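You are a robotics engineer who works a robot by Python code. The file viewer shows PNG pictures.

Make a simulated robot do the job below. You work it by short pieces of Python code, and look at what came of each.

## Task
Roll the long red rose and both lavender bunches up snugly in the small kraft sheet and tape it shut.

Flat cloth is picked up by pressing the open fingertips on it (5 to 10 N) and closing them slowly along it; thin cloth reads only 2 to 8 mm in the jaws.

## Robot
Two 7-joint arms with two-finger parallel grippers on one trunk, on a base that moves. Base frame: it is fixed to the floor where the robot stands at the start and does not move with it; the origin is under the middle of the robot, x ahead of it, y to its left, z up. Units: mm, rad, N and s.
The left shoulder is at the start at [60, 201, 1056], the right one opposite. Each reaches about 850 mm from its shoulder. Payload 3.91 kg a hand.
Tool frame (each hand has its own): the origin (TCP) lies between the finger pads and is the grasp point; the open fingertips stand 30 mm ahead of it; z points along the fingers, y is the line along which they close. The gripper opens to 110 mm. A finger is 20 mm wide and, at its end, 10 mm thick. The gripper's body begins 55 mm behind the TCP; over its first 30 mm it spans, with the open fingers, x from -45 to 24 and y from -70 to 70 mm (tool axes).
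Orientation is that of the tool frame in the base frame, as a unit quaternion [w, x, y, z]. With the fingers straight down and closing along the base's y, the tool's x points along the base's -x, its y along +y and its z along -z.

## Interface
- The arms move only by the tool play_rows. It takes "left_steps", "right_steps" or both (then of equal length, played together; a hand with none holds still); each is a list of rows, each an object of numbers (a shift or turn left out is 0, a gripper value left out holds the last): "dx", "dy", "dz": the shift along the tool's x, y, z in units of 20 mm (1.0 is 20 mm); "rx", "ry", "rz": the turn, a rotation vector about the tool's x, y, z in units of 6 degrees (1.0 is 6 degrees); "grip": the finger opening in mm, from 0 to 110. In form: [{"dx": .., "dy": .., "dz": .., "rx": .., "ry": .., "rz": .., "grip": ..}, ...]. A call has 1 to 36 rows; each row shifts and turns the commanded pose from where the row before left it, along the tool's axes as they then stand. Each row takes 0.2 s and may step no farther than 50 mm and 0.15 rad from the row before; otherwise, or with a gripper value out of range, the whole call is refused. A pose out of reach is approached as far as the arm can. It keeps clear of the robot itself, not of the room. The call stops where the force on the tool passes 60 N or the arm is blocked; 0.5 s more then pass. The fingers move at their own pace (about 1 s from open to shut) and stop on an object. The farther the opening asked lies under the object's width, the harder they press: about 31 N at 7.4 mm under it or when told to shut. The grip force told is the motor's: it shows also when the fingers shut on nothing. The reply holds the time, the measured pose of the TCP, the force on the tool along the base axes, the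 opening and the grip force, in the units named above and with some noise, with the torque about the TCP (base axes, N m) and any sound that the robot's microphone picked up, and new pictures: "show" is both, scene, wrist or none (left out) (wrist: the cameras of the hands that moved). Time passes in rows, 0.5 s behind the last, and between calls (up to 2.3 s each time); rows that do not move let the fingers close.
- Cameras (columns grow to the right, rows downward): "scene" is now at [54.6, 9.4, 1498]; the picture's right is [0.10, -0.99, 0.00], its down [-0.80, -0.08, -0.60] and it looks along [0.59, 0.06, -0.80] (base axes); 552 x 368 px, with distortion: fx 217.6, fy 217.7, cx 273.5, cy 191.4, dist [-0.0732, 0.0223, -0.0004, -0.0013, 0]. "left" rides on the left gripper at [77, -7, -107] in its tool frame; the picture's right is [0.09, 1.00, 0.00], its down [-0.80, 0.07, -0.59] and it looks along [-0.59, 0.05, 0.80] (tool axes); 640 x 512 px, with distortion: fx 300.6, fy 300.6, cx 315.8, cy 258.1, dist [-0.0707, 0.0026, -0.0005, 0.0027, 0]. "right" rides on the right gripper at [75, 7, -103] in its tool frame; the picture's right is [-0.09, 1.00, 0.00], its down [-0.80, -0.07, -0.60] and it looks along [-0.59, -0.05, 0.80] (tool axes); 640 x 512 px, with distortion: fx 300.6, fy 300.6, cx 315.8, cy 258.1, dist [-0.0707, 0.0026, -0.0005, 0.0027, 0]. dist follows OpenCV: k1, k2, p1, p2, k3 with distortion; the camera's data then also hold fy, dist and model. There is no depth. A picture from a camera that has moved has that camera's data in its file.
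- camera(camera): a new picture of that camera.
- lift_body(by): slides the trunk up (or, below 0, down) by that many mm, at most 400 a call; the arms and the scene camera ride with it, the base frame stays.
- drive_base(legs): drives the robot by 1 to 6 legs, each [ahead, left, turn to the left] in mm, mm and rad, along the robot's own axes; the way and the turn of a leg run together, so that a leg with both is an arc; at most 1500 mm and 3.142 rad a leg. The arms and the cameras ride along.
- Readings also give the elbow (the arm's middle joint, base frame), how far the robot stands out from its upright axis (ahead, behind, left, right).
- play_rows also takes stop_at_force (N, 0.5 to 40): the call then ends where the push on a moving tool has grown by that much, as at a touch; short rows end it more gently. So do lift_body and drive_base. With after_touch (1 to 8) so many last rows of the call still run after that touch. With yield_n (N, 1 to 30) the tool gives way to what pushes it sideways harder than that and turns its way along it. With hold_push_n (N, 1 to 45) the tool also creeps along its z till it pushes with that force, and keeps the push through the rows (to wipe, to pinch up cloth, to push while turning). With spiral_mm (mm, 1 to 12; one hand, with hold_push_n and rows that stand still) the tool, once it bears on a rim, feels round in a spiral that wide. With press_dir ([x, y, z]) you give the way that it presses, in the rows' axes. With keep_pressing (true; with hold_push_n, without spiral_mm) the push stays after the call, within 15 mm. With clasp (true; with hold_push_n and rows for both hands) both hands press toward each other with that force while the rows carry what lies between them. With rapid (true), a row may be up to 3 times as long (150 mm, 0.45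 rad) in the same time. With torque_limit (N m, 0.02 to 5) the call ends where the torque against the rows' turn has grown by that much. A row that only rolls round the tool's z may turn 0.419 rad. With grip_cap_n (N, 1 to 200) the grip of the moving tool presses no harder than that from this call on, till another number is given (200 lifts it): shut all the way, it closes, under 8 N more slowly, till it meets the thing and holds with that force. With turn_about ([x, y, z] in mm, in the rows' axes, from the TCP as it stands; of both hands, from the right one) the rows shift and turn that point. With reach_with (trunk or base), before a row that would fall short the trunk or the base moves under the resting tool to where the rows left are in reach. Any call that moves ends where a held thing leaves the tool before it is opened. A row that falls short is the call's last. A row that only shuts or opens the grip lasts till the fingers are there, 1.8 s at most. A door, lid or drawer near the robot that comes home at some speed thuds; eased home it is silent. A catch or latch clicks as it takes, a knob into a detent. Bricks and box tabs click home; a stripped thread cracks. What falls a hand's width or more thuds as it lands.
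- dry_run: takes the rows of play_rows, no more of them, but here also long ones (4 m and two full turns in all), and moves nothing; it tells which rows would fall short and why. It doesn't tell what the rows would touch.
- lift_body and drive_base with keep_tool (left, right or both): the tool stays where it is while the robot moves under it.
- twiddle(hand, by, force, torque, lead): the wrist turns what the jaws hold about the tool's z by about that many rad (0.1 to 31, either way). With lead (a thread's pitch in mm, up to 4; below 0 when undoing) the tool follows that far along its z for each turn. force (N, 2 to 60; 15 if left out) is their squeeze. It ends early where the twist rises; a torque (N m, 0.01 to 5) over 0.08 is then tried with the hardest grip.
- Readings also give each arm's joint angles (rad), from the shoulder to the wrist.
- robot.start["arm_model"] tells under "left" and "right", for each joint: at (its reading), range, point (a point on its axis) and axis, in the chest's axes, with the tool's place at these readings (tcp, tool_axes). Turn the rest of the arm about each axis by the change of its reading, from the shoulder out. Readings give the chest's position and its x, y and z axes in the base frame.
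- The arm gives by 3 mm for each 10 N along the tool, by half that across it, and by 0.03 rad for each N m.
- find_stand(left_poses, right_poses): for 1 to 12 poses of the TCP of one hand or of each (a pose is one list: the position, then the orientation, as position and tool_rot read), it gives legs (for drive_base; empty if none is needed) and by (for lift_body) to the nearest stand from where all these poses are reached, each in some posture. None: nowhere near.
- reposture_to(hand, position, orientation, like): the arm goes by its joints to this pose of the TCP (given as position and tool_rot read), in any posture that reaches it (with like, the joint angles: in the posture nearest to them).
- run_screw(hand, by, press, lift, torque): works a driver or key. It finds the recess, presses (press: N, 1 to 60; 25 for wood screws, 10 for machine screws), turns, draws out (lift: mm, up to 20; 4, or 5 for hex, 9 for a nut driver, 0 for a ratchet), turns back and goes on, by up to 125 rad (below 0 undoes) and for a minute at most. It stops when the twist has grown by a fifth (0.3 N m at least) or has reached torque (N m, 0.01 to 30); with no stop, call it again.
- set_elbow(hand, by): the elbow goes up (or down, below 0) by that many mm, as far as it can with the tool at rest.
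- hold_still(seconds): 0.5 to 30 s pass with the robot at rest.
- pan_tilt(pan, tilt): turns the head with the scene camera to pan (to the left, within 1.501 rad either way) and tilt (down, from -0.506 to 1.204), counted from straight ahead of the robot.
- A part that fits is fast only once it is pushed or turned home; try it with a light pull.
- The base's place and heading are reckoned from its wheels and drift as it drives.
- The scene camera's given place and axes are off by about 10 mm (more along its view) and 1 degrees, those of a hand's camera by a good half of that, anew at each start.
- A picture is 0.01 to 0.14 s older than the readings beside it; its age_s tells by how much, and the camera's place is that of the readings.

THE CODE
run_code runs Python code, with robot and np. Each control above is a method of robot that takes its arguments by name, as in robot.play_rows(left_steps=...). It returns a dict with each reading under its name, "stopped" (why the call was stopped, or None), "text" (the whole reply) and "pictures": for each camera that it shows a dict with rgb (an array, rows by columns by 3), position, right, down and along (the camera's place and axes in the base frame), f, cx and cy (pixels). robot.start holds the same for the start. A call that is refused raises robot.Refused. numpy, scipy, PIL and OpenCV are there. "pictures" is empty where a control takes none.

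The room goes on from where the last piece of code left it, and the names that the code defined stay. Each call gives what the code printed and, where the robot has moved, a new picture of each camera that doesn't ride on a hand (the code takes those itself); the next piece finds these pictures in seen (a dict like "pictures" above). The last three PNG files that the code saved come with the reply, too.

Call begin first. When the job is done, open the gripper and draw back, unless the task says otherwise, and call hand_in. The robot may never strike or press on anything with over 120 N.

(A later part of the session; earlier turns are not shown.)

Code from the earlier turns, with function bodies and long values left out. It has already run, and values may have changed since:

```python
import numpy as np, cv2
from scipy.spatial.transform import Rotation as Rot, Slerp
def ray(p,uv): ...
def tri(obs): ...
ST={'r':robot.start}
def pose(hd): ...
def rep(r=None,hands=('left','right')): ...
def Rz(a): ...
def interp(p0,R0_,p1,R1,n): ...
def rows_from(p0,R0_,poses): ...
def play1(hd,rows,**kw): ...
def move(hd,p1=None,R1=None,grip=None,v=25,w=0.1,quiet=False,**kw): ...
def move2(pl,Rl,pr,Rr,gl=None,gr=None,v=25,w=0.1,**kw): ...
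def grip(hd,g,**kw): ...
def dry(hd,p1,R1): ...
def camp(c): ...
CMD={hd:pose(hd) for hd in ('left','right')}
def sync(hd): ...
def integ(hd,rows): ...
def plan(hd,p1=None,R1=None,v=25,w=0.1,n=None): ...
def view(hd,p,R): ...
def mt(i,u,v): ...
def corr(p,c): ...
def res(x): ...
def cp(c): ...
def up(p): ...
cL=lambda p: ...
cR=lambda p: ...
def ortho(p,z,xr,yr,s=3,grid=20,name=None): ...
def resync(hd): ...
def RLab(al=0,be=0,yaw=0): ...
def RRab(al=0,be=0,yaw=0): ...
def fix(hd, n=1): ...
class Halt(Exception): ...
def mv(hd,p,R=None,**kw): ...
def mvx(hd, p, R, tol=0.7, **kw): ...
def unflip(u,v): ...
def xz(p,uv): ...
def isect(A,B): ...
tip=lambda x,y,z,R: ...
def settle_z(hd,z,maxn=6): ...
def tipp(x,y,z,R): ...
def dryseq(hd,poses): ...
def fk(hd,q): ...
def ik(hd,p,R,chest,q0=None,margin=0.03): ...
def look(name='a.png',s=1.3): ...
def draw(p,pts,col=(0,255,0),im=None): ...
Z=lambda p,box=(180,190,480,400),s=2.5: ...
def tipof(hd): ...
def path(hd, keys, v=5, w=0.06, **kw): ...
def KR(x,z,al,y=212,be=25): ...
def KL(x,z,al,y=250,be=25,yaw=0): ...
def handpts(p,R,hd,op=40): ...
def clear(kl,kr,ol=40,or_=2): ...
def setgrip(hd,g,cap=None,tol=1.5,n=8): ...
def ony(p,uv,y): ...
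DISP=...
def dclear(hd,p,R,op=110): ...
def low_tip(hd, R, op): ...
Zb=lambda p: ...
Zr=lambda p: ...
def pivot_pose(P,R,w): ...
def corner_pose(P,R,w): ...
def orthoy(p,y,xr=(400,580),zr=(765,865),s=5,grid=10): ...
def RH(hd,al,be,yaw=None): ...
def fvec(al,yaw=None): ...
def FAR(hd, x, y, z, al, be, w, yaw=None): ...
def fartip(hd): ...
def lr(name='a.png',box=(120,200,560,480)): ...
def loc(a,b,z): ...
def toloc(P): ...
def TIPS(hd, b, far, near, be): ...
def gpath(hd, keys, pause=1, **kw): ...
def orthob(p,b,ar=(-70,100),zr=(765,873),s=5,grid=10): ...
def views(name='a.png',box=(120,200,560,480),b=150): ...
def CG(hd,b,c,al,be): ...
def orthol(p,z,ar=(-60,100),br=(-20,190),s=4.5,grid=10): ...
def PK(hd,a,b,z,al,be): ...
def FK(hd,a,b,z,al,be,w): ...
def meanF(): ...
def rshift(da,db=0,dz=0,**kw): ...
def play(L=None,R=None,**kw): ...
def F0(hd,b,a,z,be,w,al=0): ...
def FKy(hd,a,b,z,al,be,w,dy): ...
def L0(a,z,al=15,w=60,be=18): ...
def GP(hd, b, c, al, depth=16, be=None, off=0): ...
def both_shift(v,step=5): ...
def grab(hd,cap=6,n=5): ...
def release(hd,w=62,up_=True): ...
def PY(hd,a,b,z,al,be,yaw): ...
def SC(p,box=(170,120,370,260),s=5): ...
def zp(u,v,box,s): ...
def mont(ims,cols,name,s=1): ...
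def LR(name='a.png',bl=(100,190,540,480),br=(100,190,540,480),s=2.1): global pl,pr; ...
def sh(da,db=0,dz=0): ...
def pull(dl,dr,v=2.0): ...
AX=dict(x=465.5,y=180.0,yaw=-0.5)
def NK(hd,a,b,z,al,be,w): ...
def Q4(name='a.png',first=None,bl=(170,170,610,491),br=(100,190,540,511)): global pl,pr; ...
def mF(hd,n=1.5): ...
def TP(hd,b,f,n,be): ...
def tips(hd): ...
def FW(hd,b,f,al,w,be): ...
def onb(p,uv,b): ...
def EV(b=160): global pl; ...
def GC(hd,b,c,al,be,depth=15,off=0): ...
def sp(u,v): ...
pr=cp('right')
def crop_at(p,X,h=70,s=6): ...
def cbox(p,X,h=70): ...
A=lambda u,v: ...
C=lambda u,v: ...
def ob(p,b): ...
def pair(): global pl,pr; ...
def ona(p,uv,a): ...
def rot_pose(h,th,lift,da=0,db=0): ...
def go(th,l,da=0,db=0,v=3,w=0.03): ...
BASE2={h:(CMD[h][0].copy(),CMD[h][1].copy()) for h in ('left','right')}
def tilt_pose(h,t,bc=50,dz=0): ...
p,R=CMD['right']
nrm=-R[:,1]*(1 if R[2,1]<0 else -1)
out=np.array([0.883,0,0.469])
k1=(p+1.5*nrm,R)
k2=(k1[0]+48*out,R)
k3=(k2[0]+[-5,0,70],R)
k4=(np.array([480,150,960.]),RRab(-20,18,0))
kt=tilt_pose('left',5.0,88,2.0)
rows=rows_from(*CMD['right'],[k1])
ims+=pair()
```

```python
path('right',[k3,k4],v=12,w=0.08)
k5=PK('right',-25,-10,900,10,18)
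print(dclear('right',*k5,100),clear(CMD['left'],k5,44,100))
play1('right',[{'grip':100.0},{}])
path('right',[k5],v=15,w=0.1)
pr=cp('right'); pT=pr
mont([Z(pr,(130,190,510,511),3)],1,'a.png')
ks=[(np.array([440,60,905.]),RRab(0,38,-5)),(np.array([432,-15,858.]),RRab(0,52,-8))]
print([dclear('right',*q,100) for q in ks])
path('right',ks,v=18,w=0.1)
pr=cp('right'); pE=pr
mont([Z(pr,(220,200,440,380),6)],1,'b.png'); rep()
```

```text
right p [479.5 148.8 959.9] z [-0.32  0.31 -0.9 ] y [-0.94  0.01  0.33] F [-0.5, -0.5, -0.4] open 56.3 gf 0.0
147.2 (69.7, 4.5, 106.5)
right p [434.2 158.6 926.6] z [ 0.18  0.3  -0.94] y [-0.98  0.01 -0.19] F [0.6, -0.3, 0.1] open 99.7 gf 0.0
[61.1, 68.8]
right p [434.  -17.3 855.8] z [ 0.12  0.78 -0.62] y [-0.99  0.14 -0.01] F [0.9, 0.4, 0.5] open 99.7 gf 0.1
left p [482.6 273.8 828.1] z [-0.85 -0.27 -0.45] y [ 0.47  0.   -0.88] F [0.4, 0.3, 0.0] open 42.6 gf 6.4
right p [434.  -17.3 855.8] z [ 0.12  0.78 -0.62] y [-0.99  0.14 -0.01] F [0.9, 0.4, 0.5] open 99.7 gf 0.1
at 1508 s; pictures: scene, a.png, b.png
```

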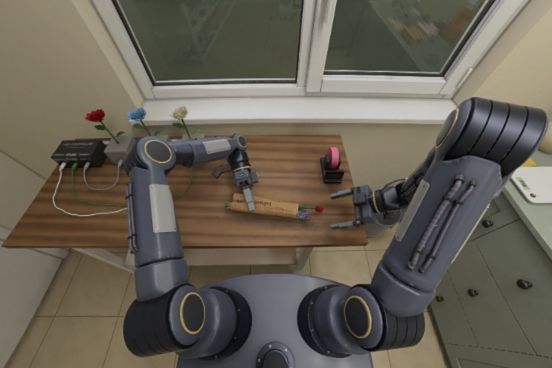

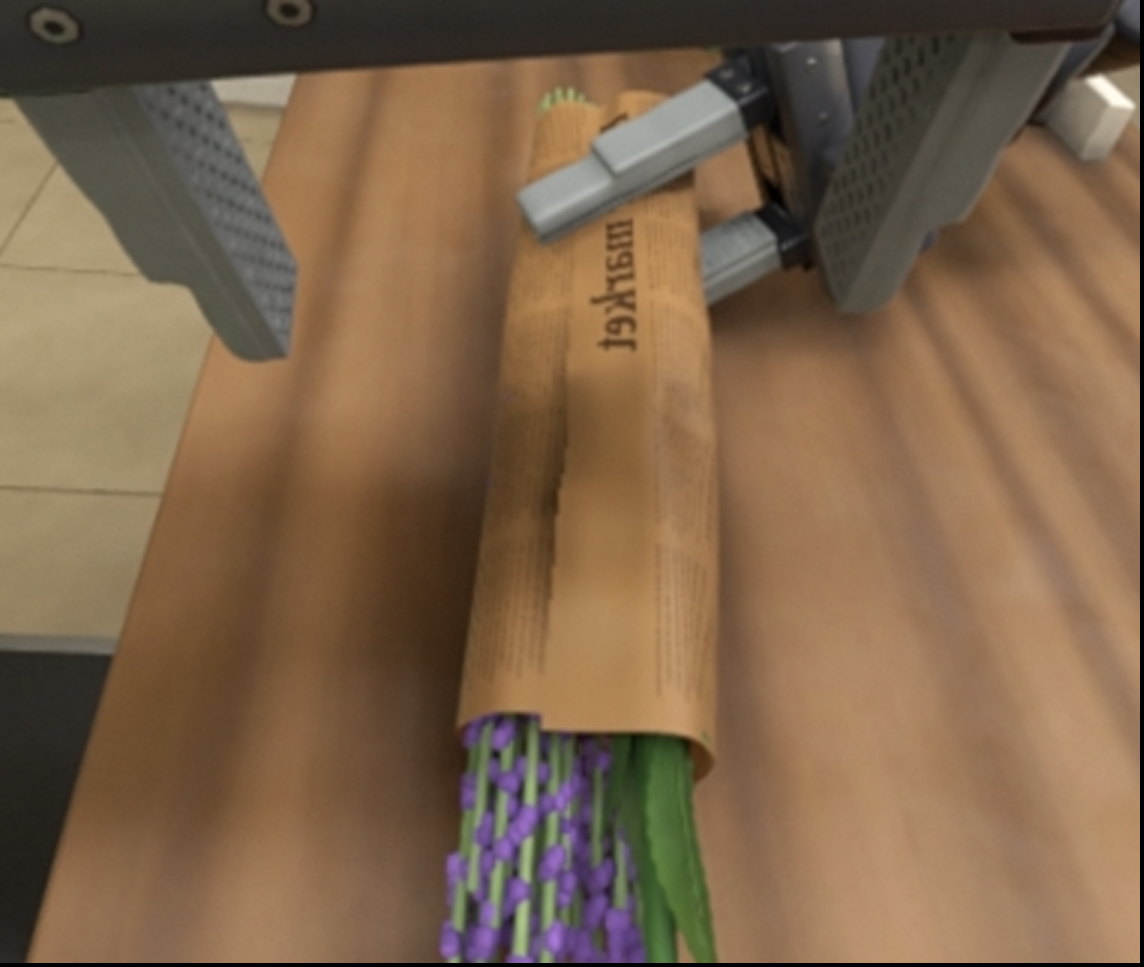

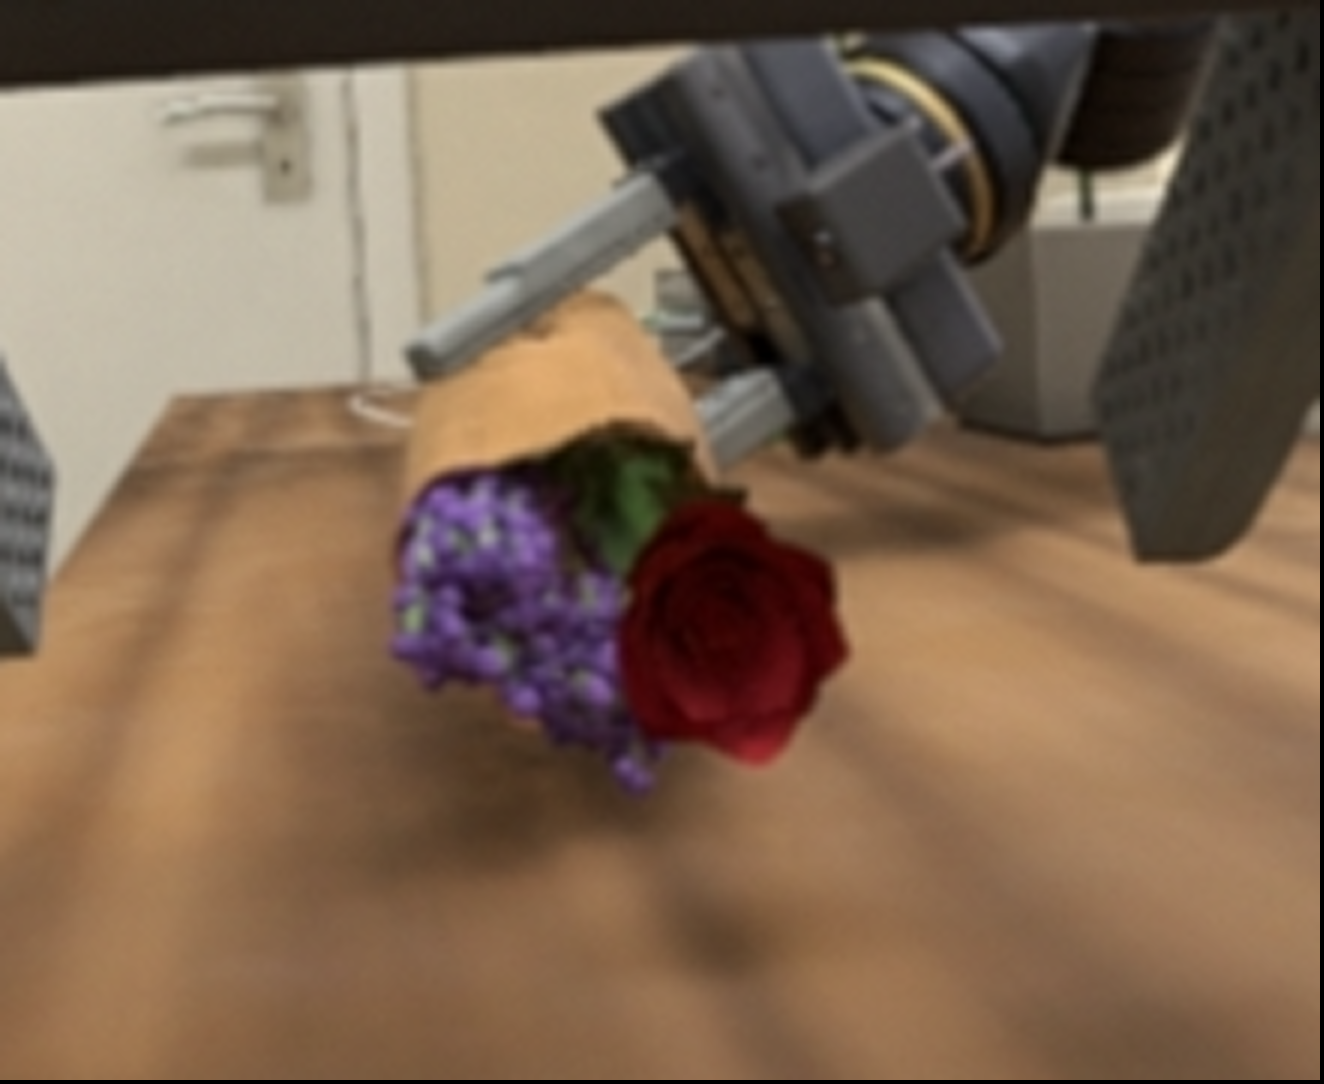

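```python
print(DISP.min(0),DISP.max(0))
print(ST['r']['chest position'],ST['r']['trunk travel left (down, up)'],ST['r']['right_joint angles'])
tipg=np.array([570,-24,902.])
for al in (40,30,20):
    for be in (12,20):
        R=RRab(al,be,0); d=np.array([np.sin(np.radians(al)),0,-np.cos(np.radians(al))])
        pre=(tipg-25*d-30*R[:,2],R); fin=(tipg+35*d-30*R[:,2],R)
        mid=(np.array([470,-30,960.]),RRab(10,25,0))
        r=robot.dry_run(right_steps=rows_from(*CMD['right'],interp(*CMD['right'],*mid,4)+interp(*mid,*pre,4)+interp(*pre,*fin,3)))
        print(al,be,r['text'][:300])
```

```text
[565. -56. 780.] [708.    8.  907.5]
[67.1, 199.0, 1013.9] [-459.0, 131.0] [-0.021, 0.628, -0.709, 2.068, -2.115, -1.161, 0.319]
40 12 every row is in reach
40 20 every row is in reach
30 12 every row is in reach
30 20 every row is in reach
20 12 every row is in reach
20 20 every row is in reach
at 1508 s; pictures: scene
```

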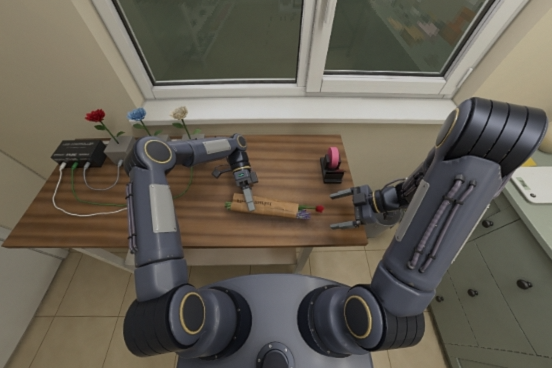

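```python
def TPk(P,al,be,yaw=0):
    R=RRab(al,be,yaw); return np.array(P,float)-30*R[:,2],R
play1('right',[{'grip':50.0},{}])
mid=(np.array([460,-40,950.]),RRab(10,35,0)); v1=TPk((545,-60,940),25,40); v2=TPk((540,-24,940),35,12)
ps_=interp(*CMD['right'],*mid,3)+interp(*mid,*v1,3)+interp(*v1,*v2,3)
print([dclear('right',*q,50) for q in ps_]); dryseq('right',ps_)
path('right',[mid,v1],v=18,w=0.1); t1=cp('right')
path('right',[v2],v=12,w=0.08); t2=cp('right')
mont([Z(t1,(170,190,470,511),3),Z(t2,(170,190,470,511),3)],2,'a.png'); rep()
```

```text
[73.4, 74.1, 68.0, 47.3, 41.6, 50.2, 45.2, 43.2, 45.3]
every row is in reach
right p [530.7 -81.8 961.9] z [ 0.34  0.64 -0.69] y [-0.9   0.   -0.44] F [-0.5, 1.1, -0.2] open 50.0 gf 0.0
right p [520.1 -31.3 963.3] z [ 0.57  0.2  -0.79] y [-0.81  0.   -0.59] F [0.0, -0.1, 0.0] open 50.0 gf 0.1
left p [482.7 272.5 828.8] z [-0.85 -0.27 -0.45] y [ 0.47  0.   -0.88] F [0.2, 0.3, -0.8] open 42.4 gf 5.3
right p [520.1 -31.3 963.3] z [ 0.57  0.2  -0.79] y [-0.81  0.   -0.59] F [0.0, -0.1, 0.0] open 50.0 gf 0.1
at 1514 s; pictures: scene, a.png
```

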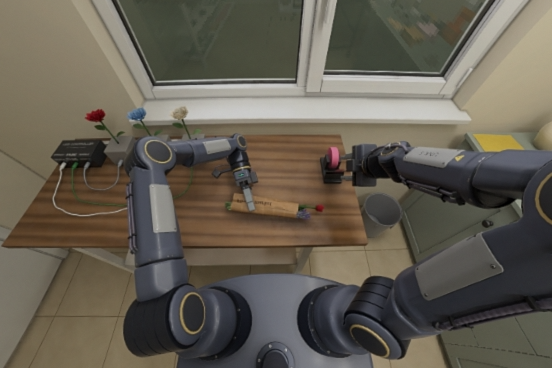

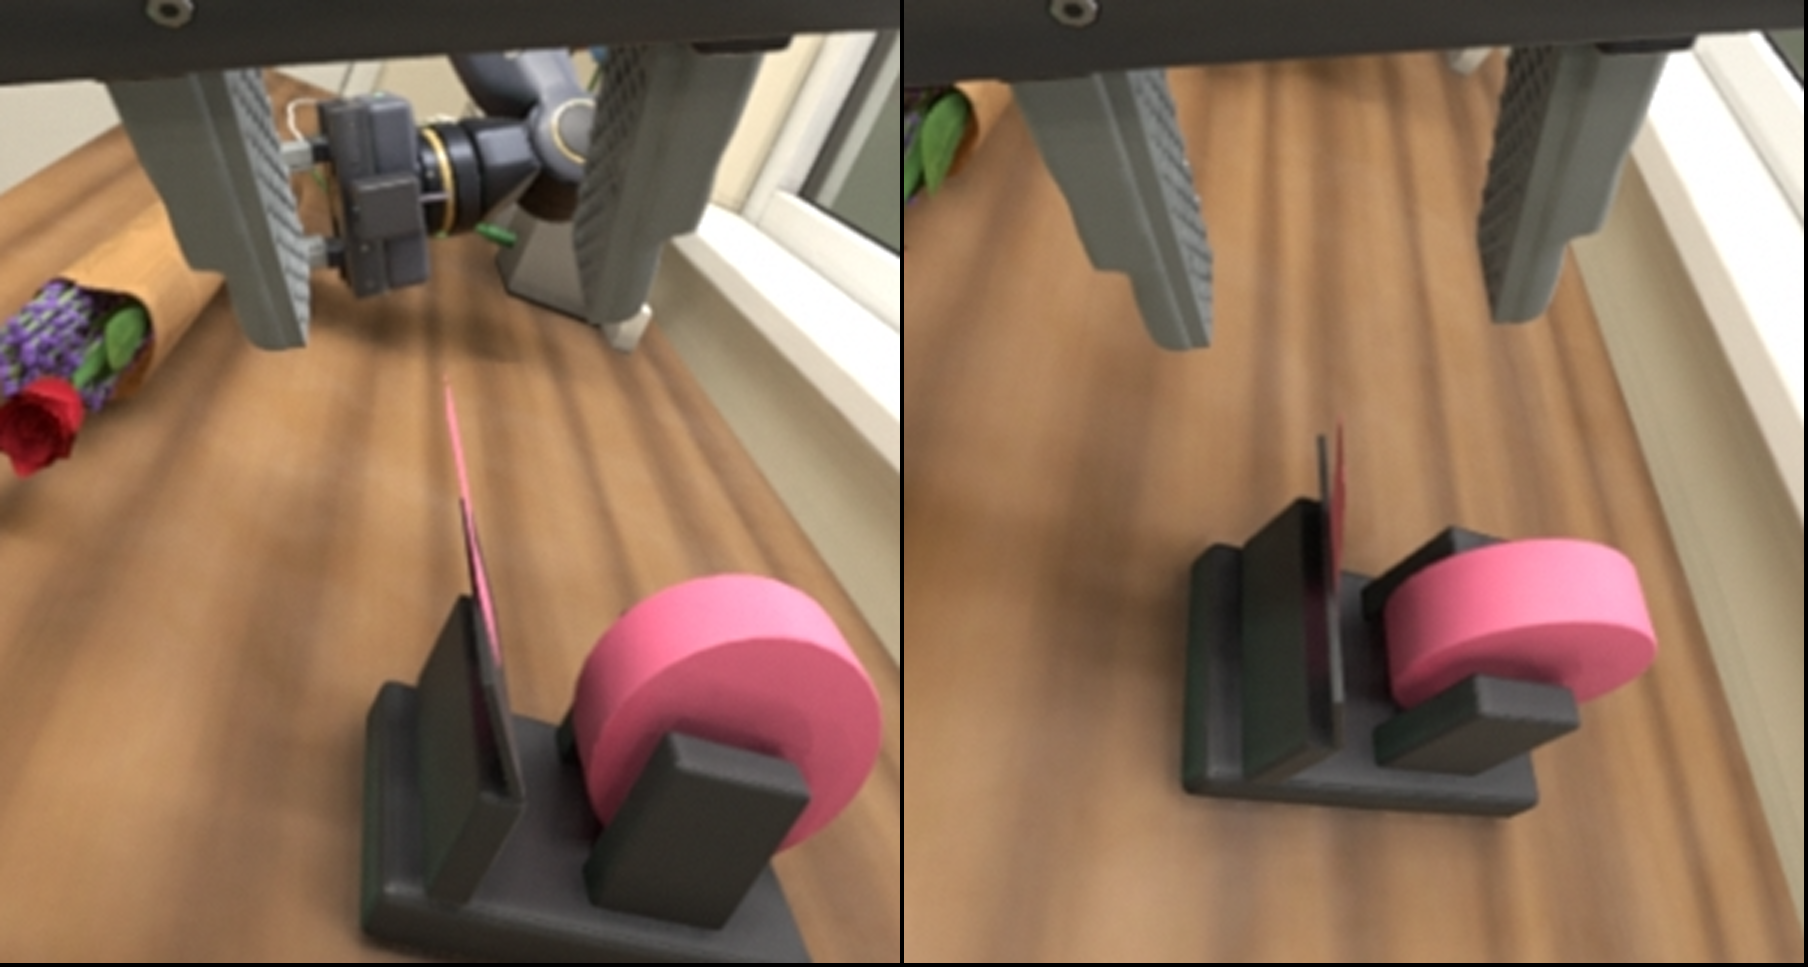

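```python
print(pose('right'), pose('left'))
```

```text
(array([520.1, -31.3, 963.3]), array([[ 1.16003927e-01, -8.10707809e-01,  5.73843130e-01],
       [-9.79930857e-01,  8.77787575e-04,  1.99335761e-01],
       [-1.62106770e-01, -5.85450321e-01, -7.94335771e-01]])) (array([482.7, 272.5, 828.8]), array([[-2.39628941e-01,  4.71800716e-01, -8.48517563e-01],
       [ 9.62458266e-01,  6.79741698e-04, -2.71428857e-01],
       [-1.27483556e-01, -8.81704952e-01, -4.54251384e-01]]))
at 1514 s; pictures: none, as the robot has not moved
```

```python
pr=cp('right'); ps=cp('scene'); pl=cp('left')
mont([up(pr)],1,'a.png',1.8)
mont([ps['rgb']],1,'b.png',2.2)
mont([Z(t1,(170,190,470,460),3),Z(t2,(170,190,470,460),3)],2,'c.png')
print(DISP.min(0),DISP.max(0))
```

```text
[565. -56. 780.] [708.    8.  907.5]
at 1514 s; pictures: a.png, b.png, c.png
```

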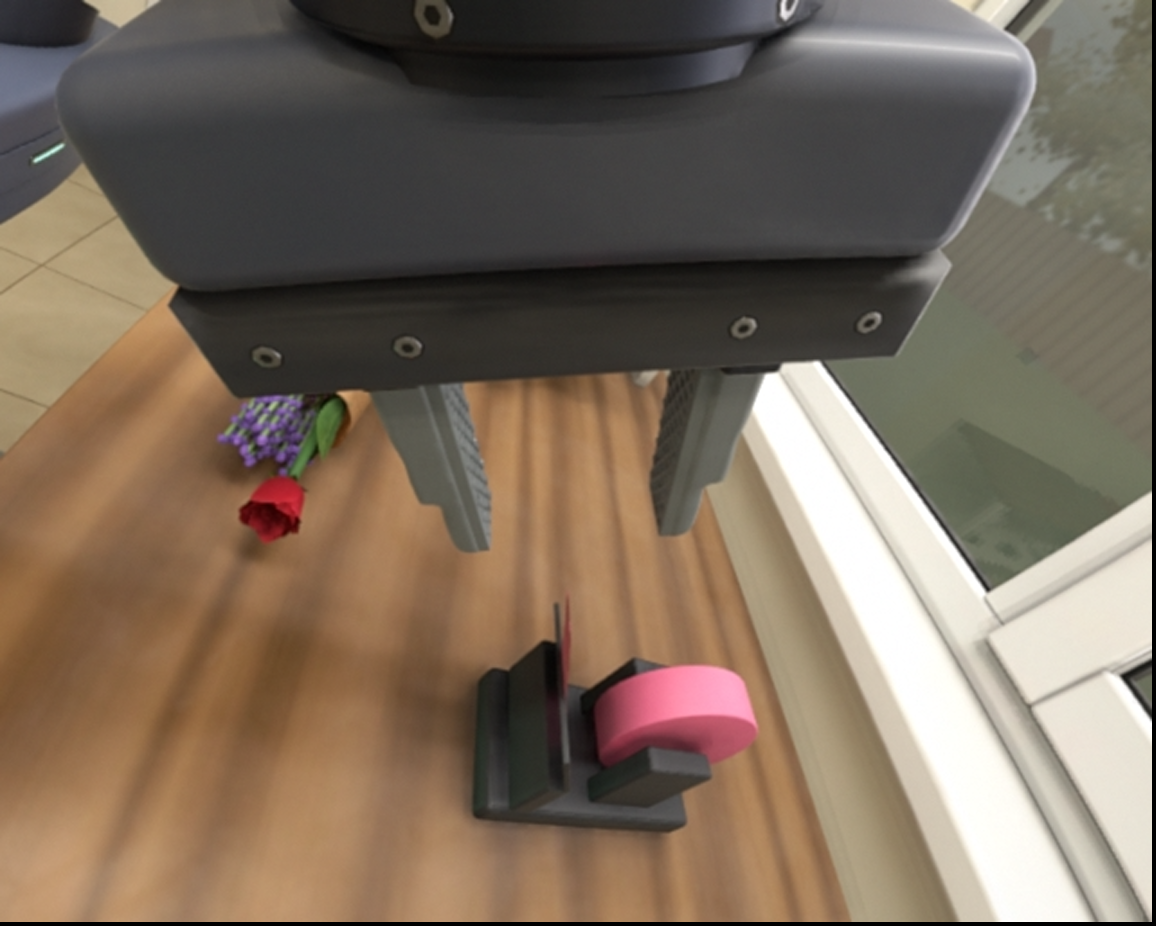

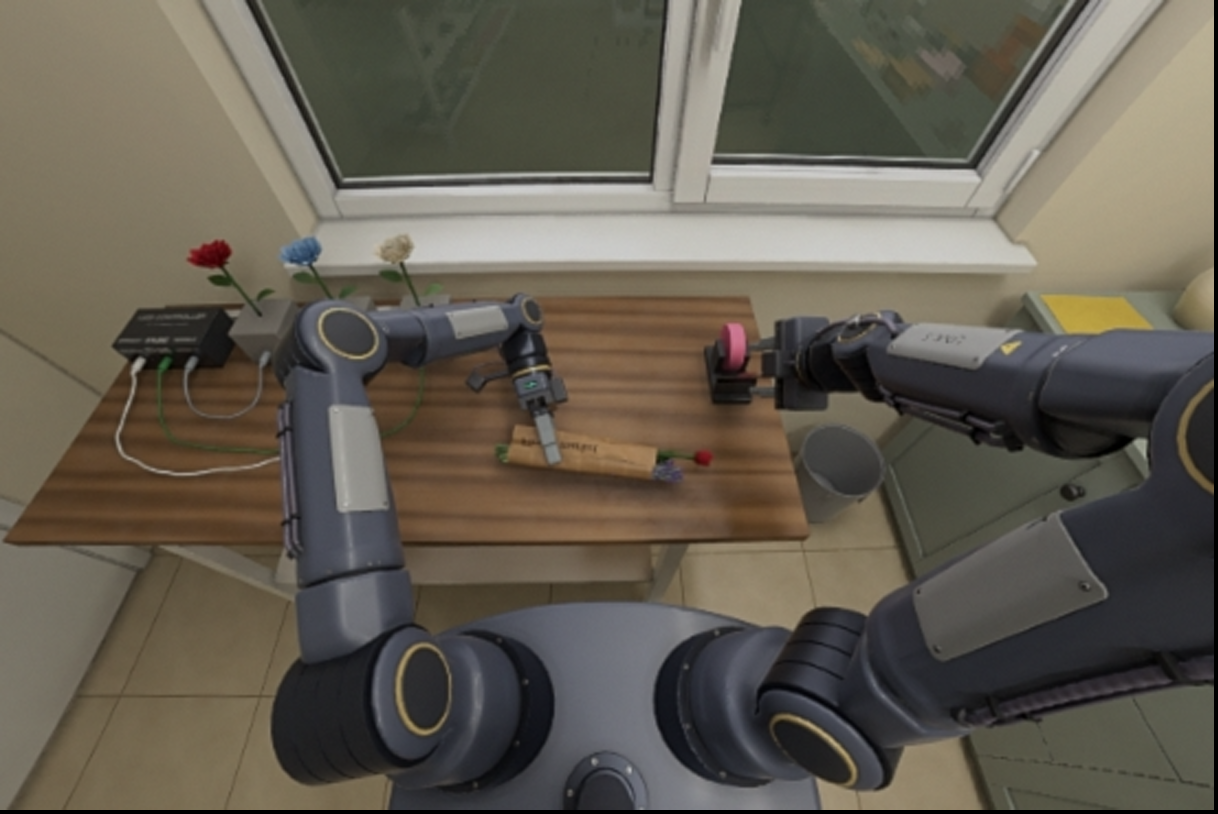

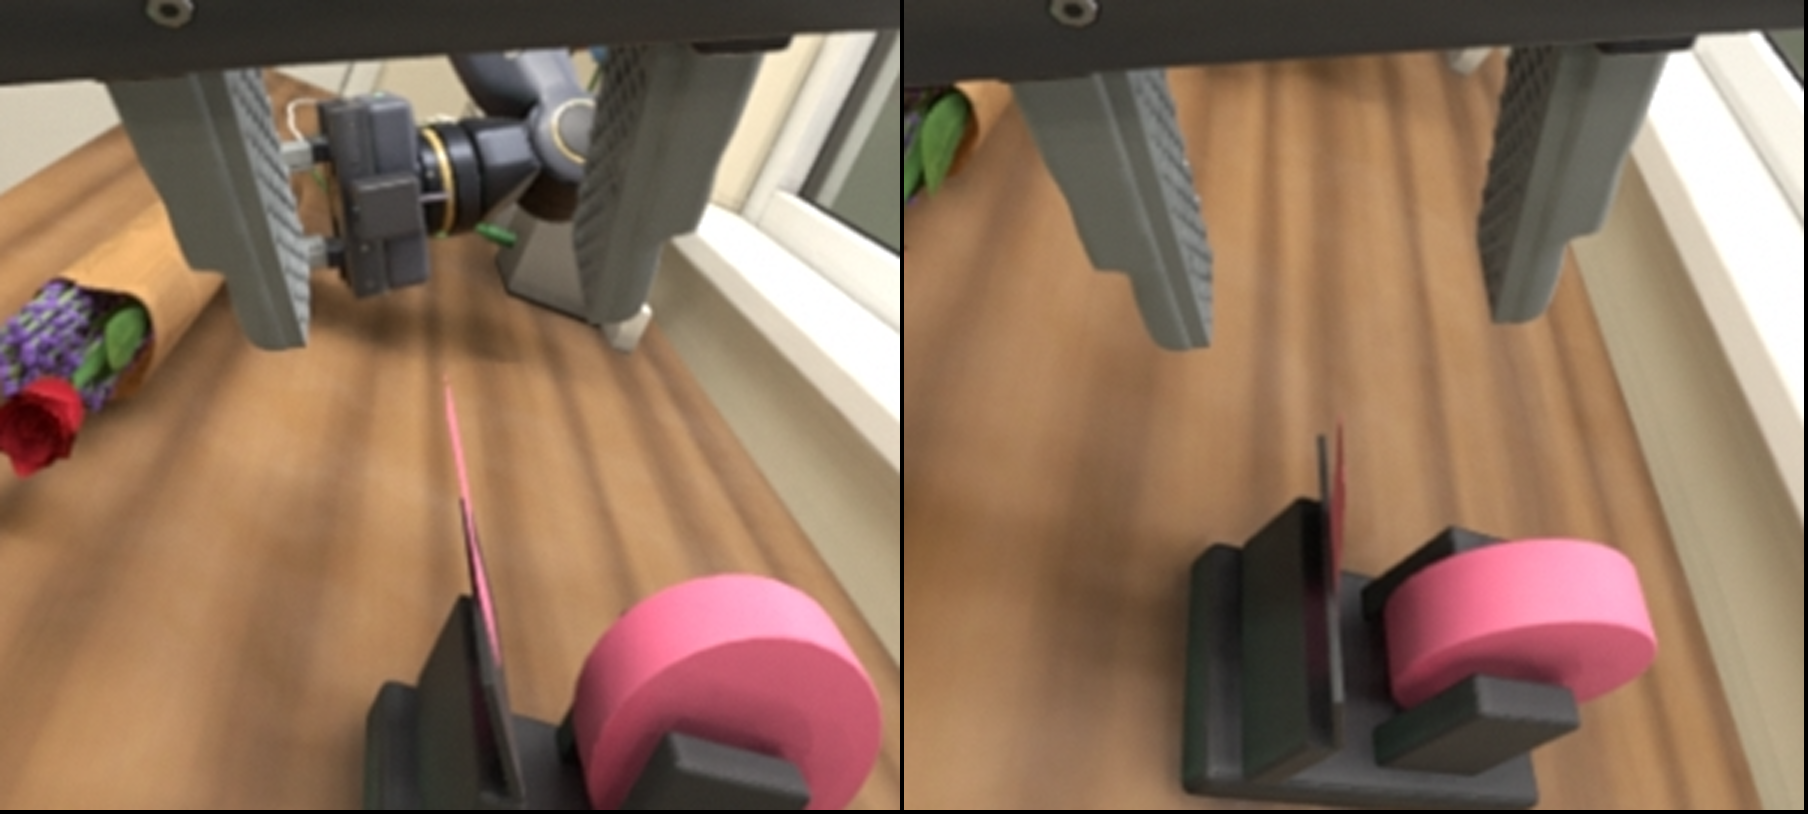

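```python
ks=[TPk((555,-30,950),15,15),TPk((580,-30,945),0,15)]
for k in ks: print(dclear('right',*k,50), clear(pose('left'),k))
print(dryseq('right',ks))
ks2=[TPk((540,-30,945),35,15),TPk((520,-30,915),55,15)]
for k in ks2: print(dclear('right',*k,50), clear(pose('left'),k))
print(dryseq('right',ks2))
```

```text
47.7 (268.4, 5.7, 164.7)
36.8 (272.8, 5.7, 162.4)
every row is in reach
None
49.1 (266.1, 5.7, 156.6)
39.4 (264.4, 5.7, 121.1)
every row is in reach
None
at 1514 s; pictures: scene
```

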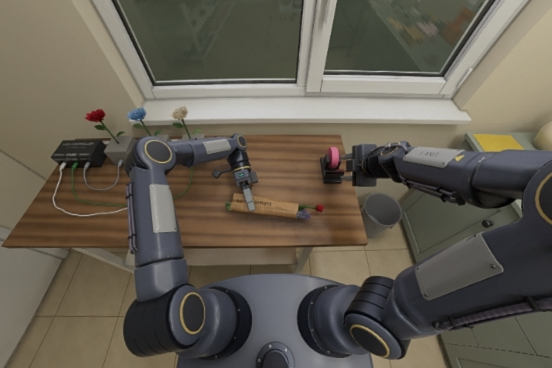

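```python
path('right',ks,v=12,w=0.1); robot.hold_still(seconds=0.5); t3=cp('right')
path('right',ks2,v=12,w=0.1); robot.hold_still(seconds=0.5); t4=cp('right')
mont([Z(t3,(170,190,470,460),3),Z(t4,(170,190,470,460),3)],2,'c.png')
print(ST['r']['left_opening'],ST['r']['left_gripper_force'])
```

```text
right p [577.3 -39.6 975.9] z [ 0.01  0.25 -0.97] y [-1.    0.01 -0.01] F [-0.9, 0.0, 0.4] open 50.0 gf 0.0
right p [494.8 -40.3 931.6] z [ 0.8   0.25 -0.55] y [-0.57 -0.   -0.83] F [0.1, -0.4, 0.1] open 50.0 gf 0.0
42.4 8.4
at 1520 s; pictures: scene, c.png
```

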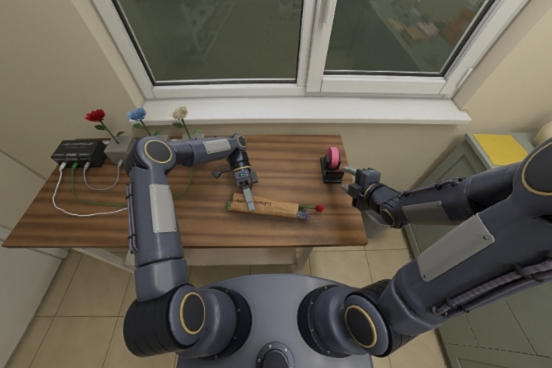

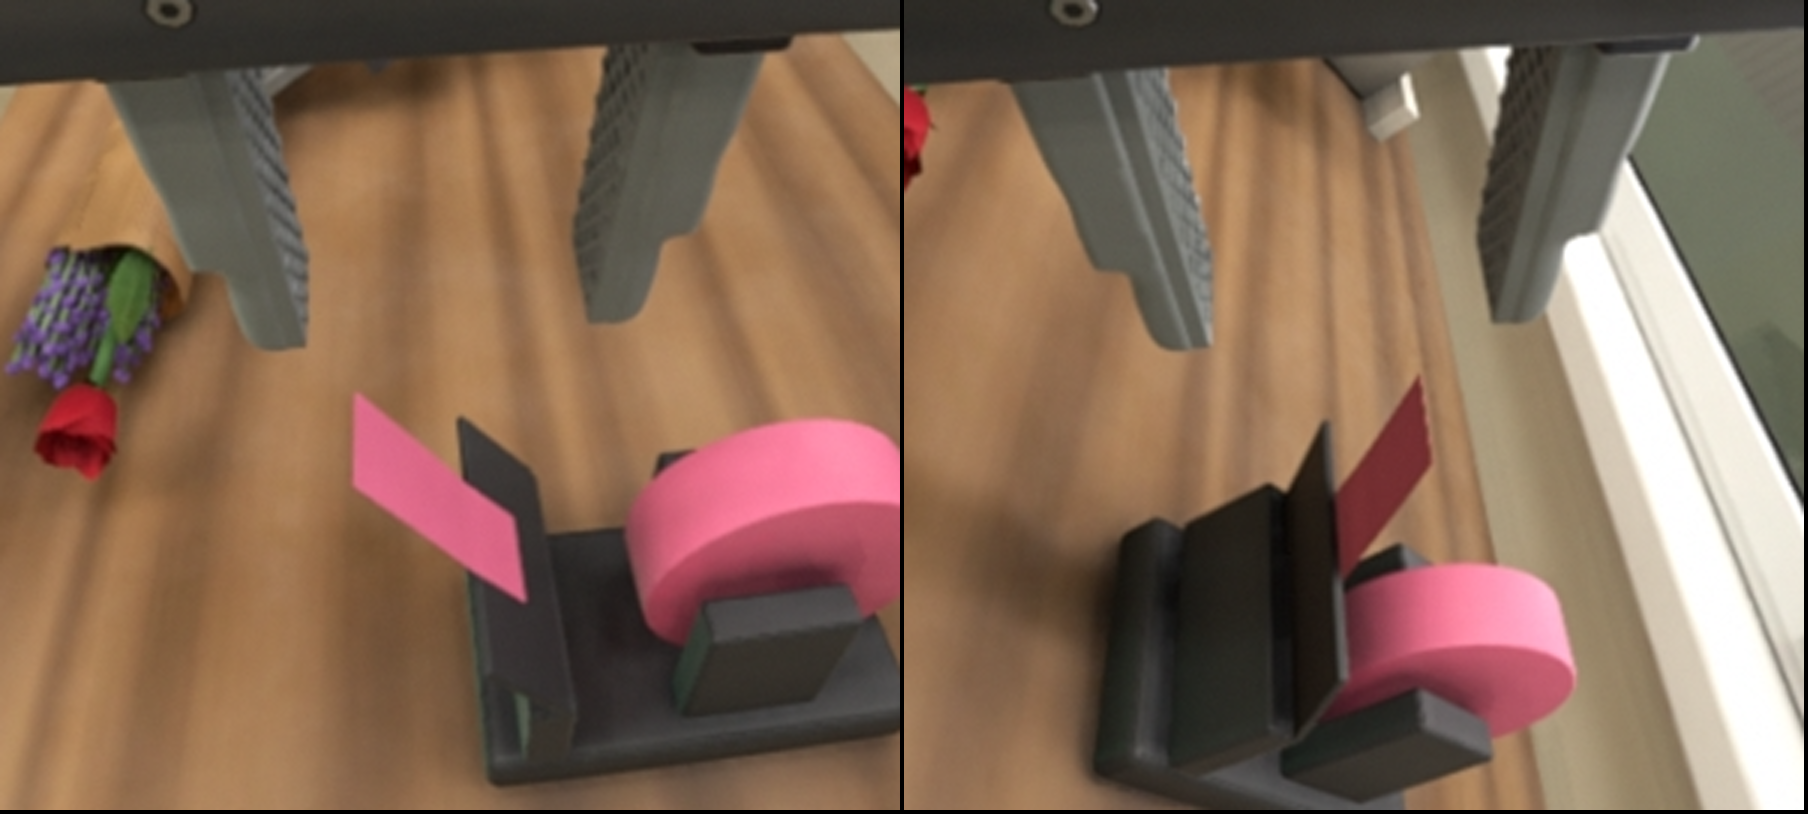

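```python
bx=(170,190,470,460)
z_=lambda u,v: zp(u,v,bx,3)
A1=tri([(t3,z_(356,393)),(t4,z_(1420-904,375)),(t1,z_(446,376)),(t2,z_(1341-904,422))]);print('tip L',A1)
A2=tri([(t3,z_(354,484)),(t4,z_(1433-904,461))]);print('tip R',A2)
P1=tri([(t3,z_(460,418)),(t4,z_(1327-904,421)),(t1,z_(463,499)),(t2,z_(1321-904,436))]);print('plate top L',P1)
P2=tri([(t3,z_(486,675)),(t4,z_(1346-904,680)),(t2,z_(1339-904,698))]);print('plate top R',P2)
# strip's lower corners on the plane of the strip
c=(A1[0]+A2[0])/2; pc=(P1[0]+P2[0])/2
d=pc-c; d[1]=0; d/=np.linalg.norm(d); n=np.cross(d,P1[0]-P2[0]); n/=np.linalg.norm(n); print(d,n, np.degrees(np.arctan2(d[0],-d[2])))
for uv in [(516,516),(527,603),(534,470),(573,718)]:
    r_=ray(t3,z_(*uv)); t=((pc-t3['position'])@n)/(r_@n); X=t3['position']+t*r_; print(X.round(1),((X-c)@d).round(1))
print((pc-c)@d)
```

```text
tip L (array([557.9, -25.9, 908. ]), [1.9, 1.9, 0.4, 3.3])
tip R (array([556.9, -46.8, 908. ]), [0.0, 0.0])
plate top L (array([ 5.834e+02, -6.000e-01,  8.636e+02]), [0.7, 0.3, 0.8, 0.3])
plate top R (array([582.3, -70.6, 865.4]), [0.3, 0.4, 0.5])
[ 0.50498094  0.         -0.86313049] [ 8.63130348e-01 -5.78254814e-04  5.04980859e-01] 30.33008734300495
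[596.8 -18.2 840.7] 78.0
[596.1 -44.1 841.8] 76.7
[606.6   6.8 824. ] 97.4
[605.2 -68.  826.3] 94.6
50.397941426213
at 1520 s; pictures: none, as the robot has not moved
```

```python
A1=tri([(t3,z_(356,393)),(t4,z_(1420-904,375))]);print('tip L',A1)
A1b=tri([(t3,z_(356,393)),(t4,z_(1420-904,375)),(t1,z_(446,376))]);print('tip L',A1b)
b2=(270,300,380,440)
mont([Z(t3,b2,7),Z(t4,(300,300,410,440),7)],2,'c.png')
# base corners
print(tri([(t3,z_(490,780)),(t4,z_(1096-904,770)),(t2,z_(1184-904,790))]))
print(tri([(t3,z_(850,590)),(t4,z_(1486-904,730)),(t2,z_(1572-904,688))]))
print(tri([(t3,z_(708,602)),(t4,z_(1420-904,692)),(t2,z_(1478-904,678))]))
```

```text
tip L (array([557.5, -23.7, 908. ]), [0.1, 0.1])
tip L (array([558.1, -23.5, 907.4]), [0.7, 0.3, 0.9])
(array([585.1, -69. , 784.6]), [1.1, 0.5, 0.9])
(array([678.6, -53.8, 849. ]), [0.4, 1.3, 1.2])
(array([640.7, -53.5, 849.8]), [0.9, 0.5, 0.8])
at 1520 s; pictures: c.png
```

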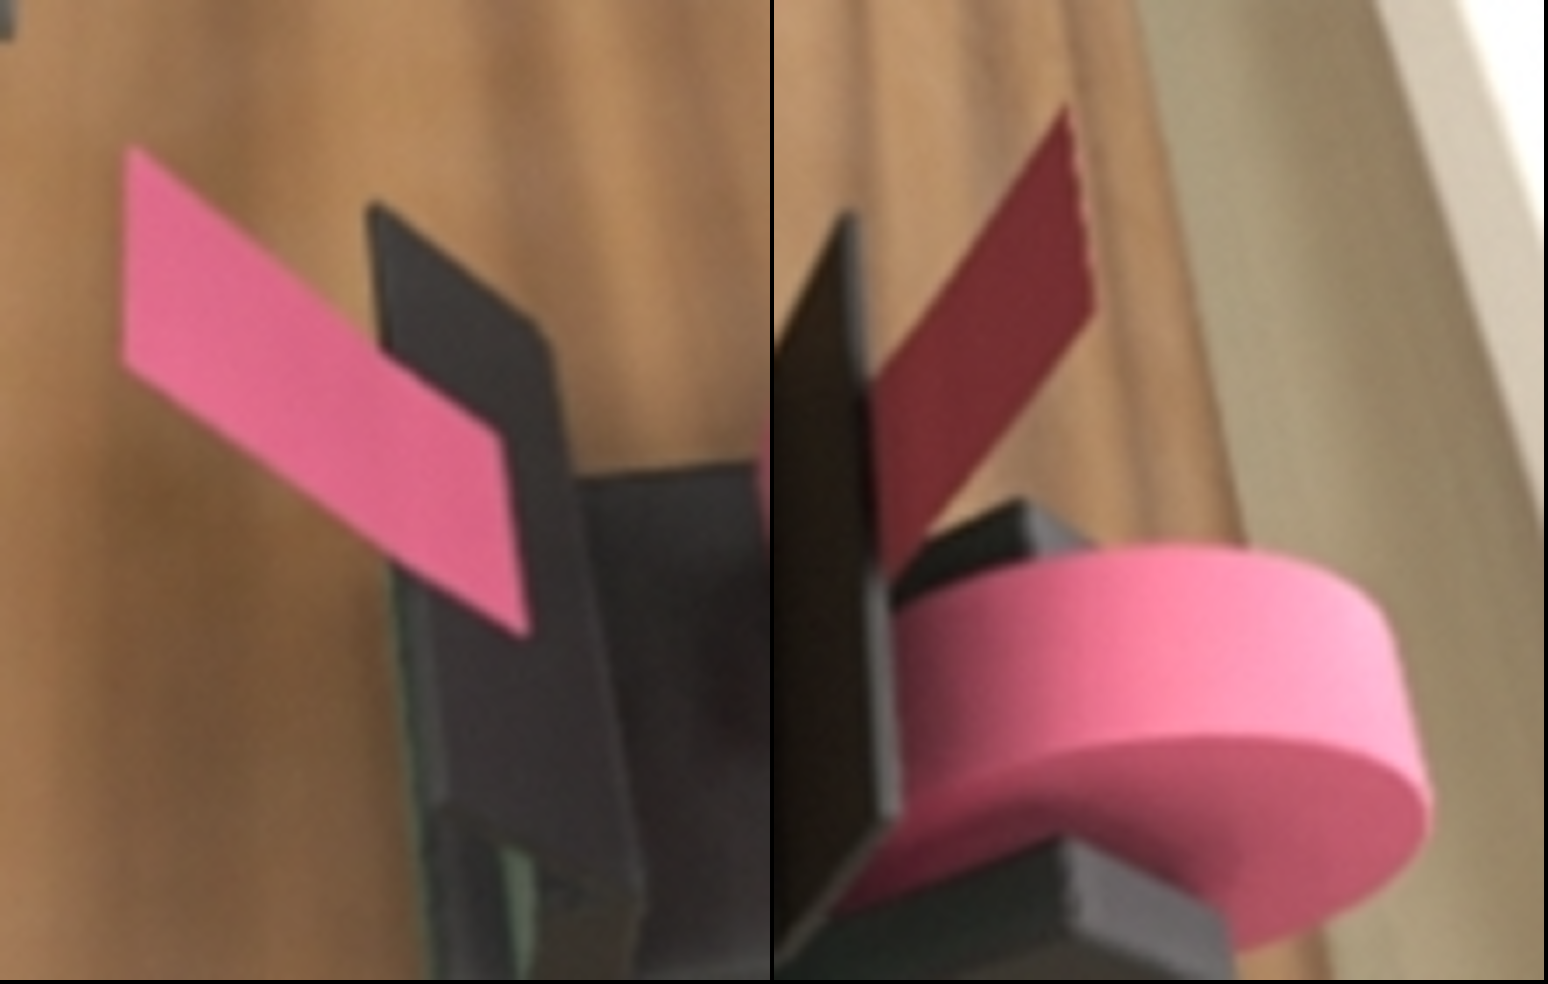

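```python
for uv,y in [((500,437),-23.5),((528,638),-47)]:
    r_=ray(t3,zp(*uv,b2,7)); t=(y-t3['position'][1])/r_[1]; X=t3['position']+t*r_; print(X.round(1), np.linalg.norm((X-[557.3,0,908])[[0,2]]))
mont([up(pT),up(pE)],2,'c.png',1.45)
print(pT['position'],pE['position'])
```

```text
[595.2 -23.5 849.4] 69.79590897843404
[595.1 -47.  848.1] 70.87168150051224
[ 409.76415106   40.89787905 1013.38296575] [ 406.48211117 -162.30837267  864.33032898]
at 1520 s; pictures: c.png
```

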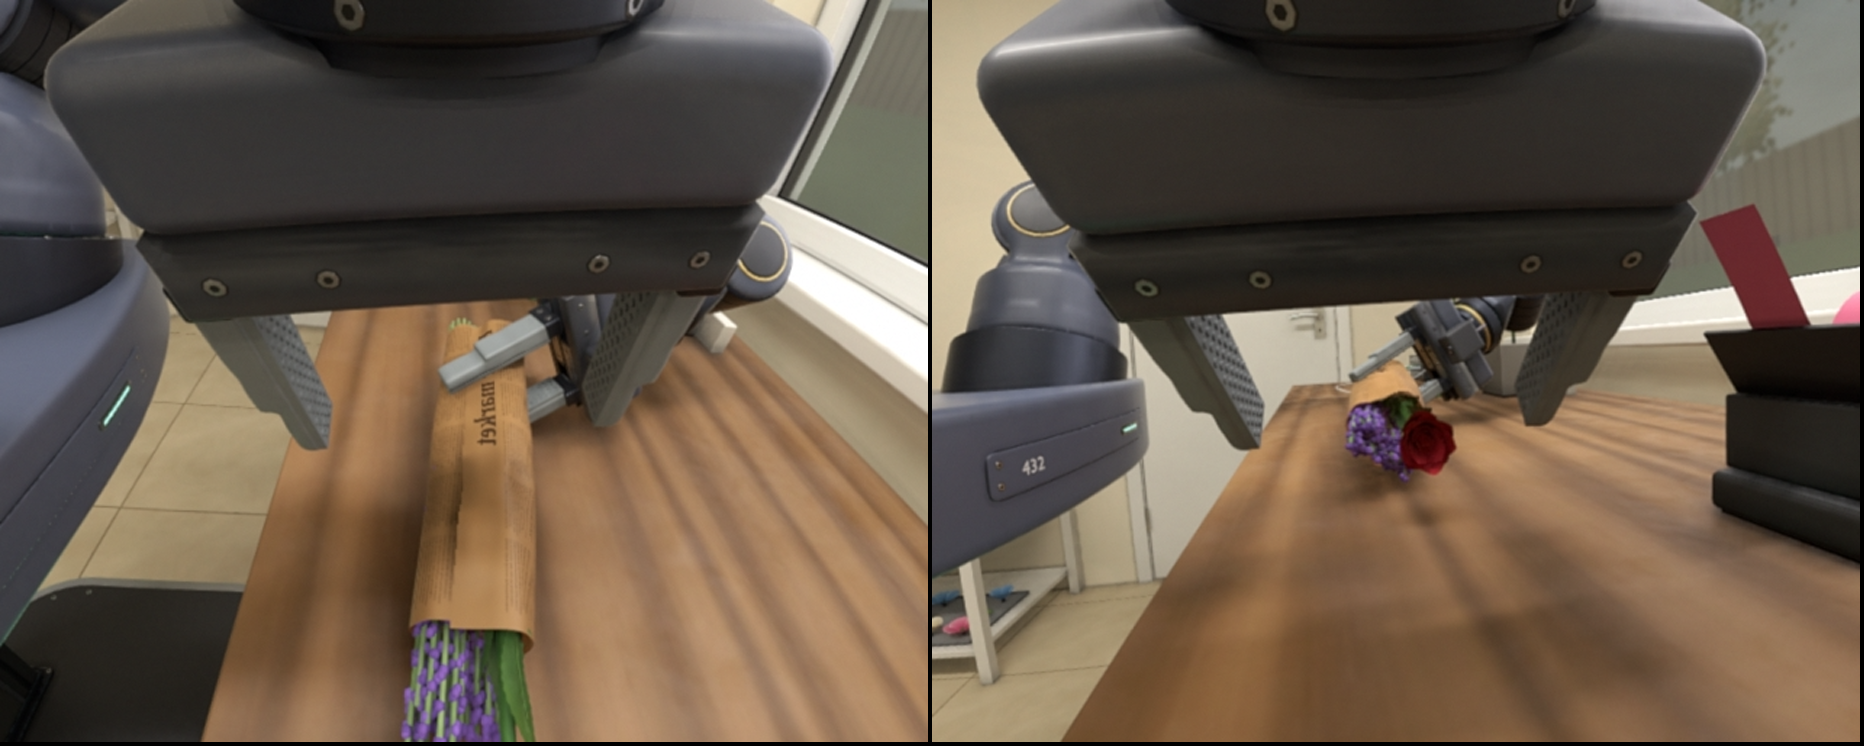

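```python
def VP(al,d=55,b=25,be=18,c=(-7,816)):
    r_=np.radians(al); return PK('right',c[0]-d*np.sin(r_),b,c[1]+d*np.cos(r_),al,be)
mid=TPk((470,60,925),50,16)
ks=[mid,VP(60),VP(30),VP(0),VP(-25)]
for k in ks: print(dclear('right',*k,50), clear(pose('left'),k,42,50))
print(dryseq('right',ks))
```

```text
104.5 (177.4, 6.0, 116.4)
230.5 (51.8, 6.0, 31.6)
180.5 (51.4, 6.0, 63.5)
126.5 (35.5, 6.0, 87.9)
90.3 (30.0, 6.0, 68.3)
right hand would fall short: row 2 (row 2: joint 4 at its end (1 is at the shoulder); short by 135.0 mm and 0.14 rad; another posture of the arm reaches the last pose; with reach_with the robot looks for a place from which the rows are in reach)
None
at 1520 s; pictures: scene
```

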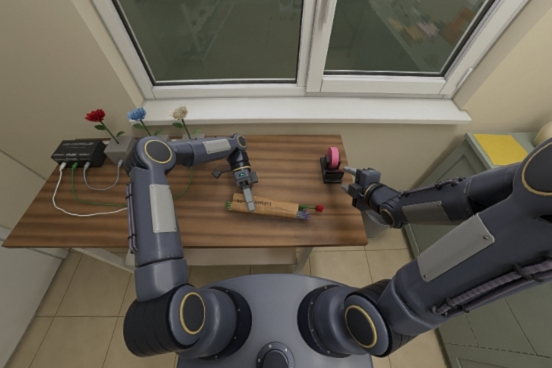

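```python
import io,contextlib
def ok(hd,ks):
    s=io.StringIO()
    with contextlib.redirect_stdout(s): dryseq(hd,ks)
    t=s.getvalue().strip(); return 'OK' if 'every row' in t else t[:140]
mid=TPk((500,60,935),25,16)
for be in (16,25):
  for al in (20,30,40,50):
    print(be,al,'view',ok('right',[mid,VP(al,be=be)]),'| touch',ok('right',[mid,VP(al,d=22,b=38,be=be)]))
print(ST['r']['right_joints'] if 'right_joints' in ST['r'] else ST['r'].keys())
```

```text
16 20 view OK | touch OK
16 30 view OK | touch OK
16 40 view OK | touch OK
16 50 view OK | touch OK
25 20 view OK | touch OK
25 30 view OK | touch OK
25 40 view OK | touch OK
25 50 view OK | touch OK
dict_keys(['stopped', 'text', 'time_s', 'left_position', 'left_tool_rot', 'left_contact_force', 'left_wrist_torque', 'left_opening', 'left_gripper_force', 'left_joint angles', 'left_elbow', 'right_position', 'right_tool_rot', 'right_contact_force', 'right_wrist_torque', 'right_opening', 'right_gripper_force', 'right_joint angles', 'right_elbow', "right joints allow a turn about the tool's z of", 'trunk travel left (down, up)', 'robot x, y, heading', 'stands out', 'chest position', 'chest axes', 'head pan, tilt', 'stops so far', 'pictures'])
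at 1520 s; pictures: scene
```

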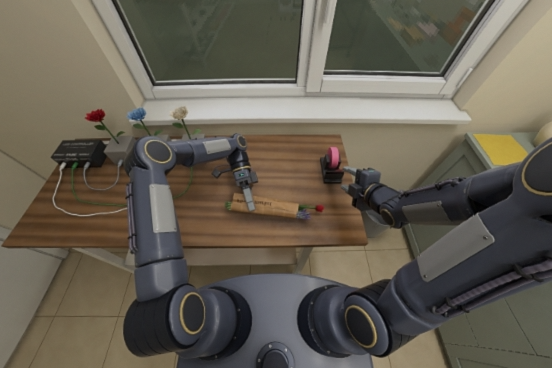

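```python
path('right',[TPk((510,-10,940),40,16),mid],v=14,w=0.1)
V={}
for al in (45,20,-5,-28):
    k=VP(al,b=15)
    print(clear(pose('left'),k,42,50))
    path('right',[k],v=12,w=0.1); robot.hold_still(seconds=0.5); V[al]=cp('right')
mont([Z(V[al],(190,180,450,500),2.4) for al in (45,20,-5)],3,'c.png')
mont([Z(V[-28],(190,180,450,500),2.4)],3,'b.png')
print(ST['r']['left_opening'],ST['r']['left_gripper_force'])
```

```text
right p [487.4  51.3 961.5] z [ 0.42  0.26 -0.87] y [-0.9   0.   -0.44] F [-0.5, 0.1, -0.4] open 50.0 gf 0.1
(59.7, 6.1, 48.0)
right p [398.1 185.1 871. ] z [ 0.69  0.29 -0.67] y [-0.7   0.01 -0.72] F [0.1, 0.5, 0.2] open 50.0 gf 0.0
(61.4, 5.6, 72.8)
right p [429.6 185.2 892.2] z [ 0.34  0.3  -0.89] y [-0.93  0.01 -0.36] F [0.6, -0.2, 0.1] open 50.0 gf 0.0
(43.5, 5.6, 84.7)
right p [465.  182.8 897.5] z [-0.07  0.31 -0.95] y [-1.    0.02  0.08] F [-0.2, 0.3, 0.2] open 50.0 gf 0.0
(41.2, 5.5, 65.4)
right p [498.  183.7 889.2] z [-0.43  0.31 -0.85] y [-0.89  0.01  0.45] F [-1.3, 0.5, -0.1] open 50.0 gf 0.1
42.0 7.9
at 1533 s; pictures: scene, c.png, b.png
```

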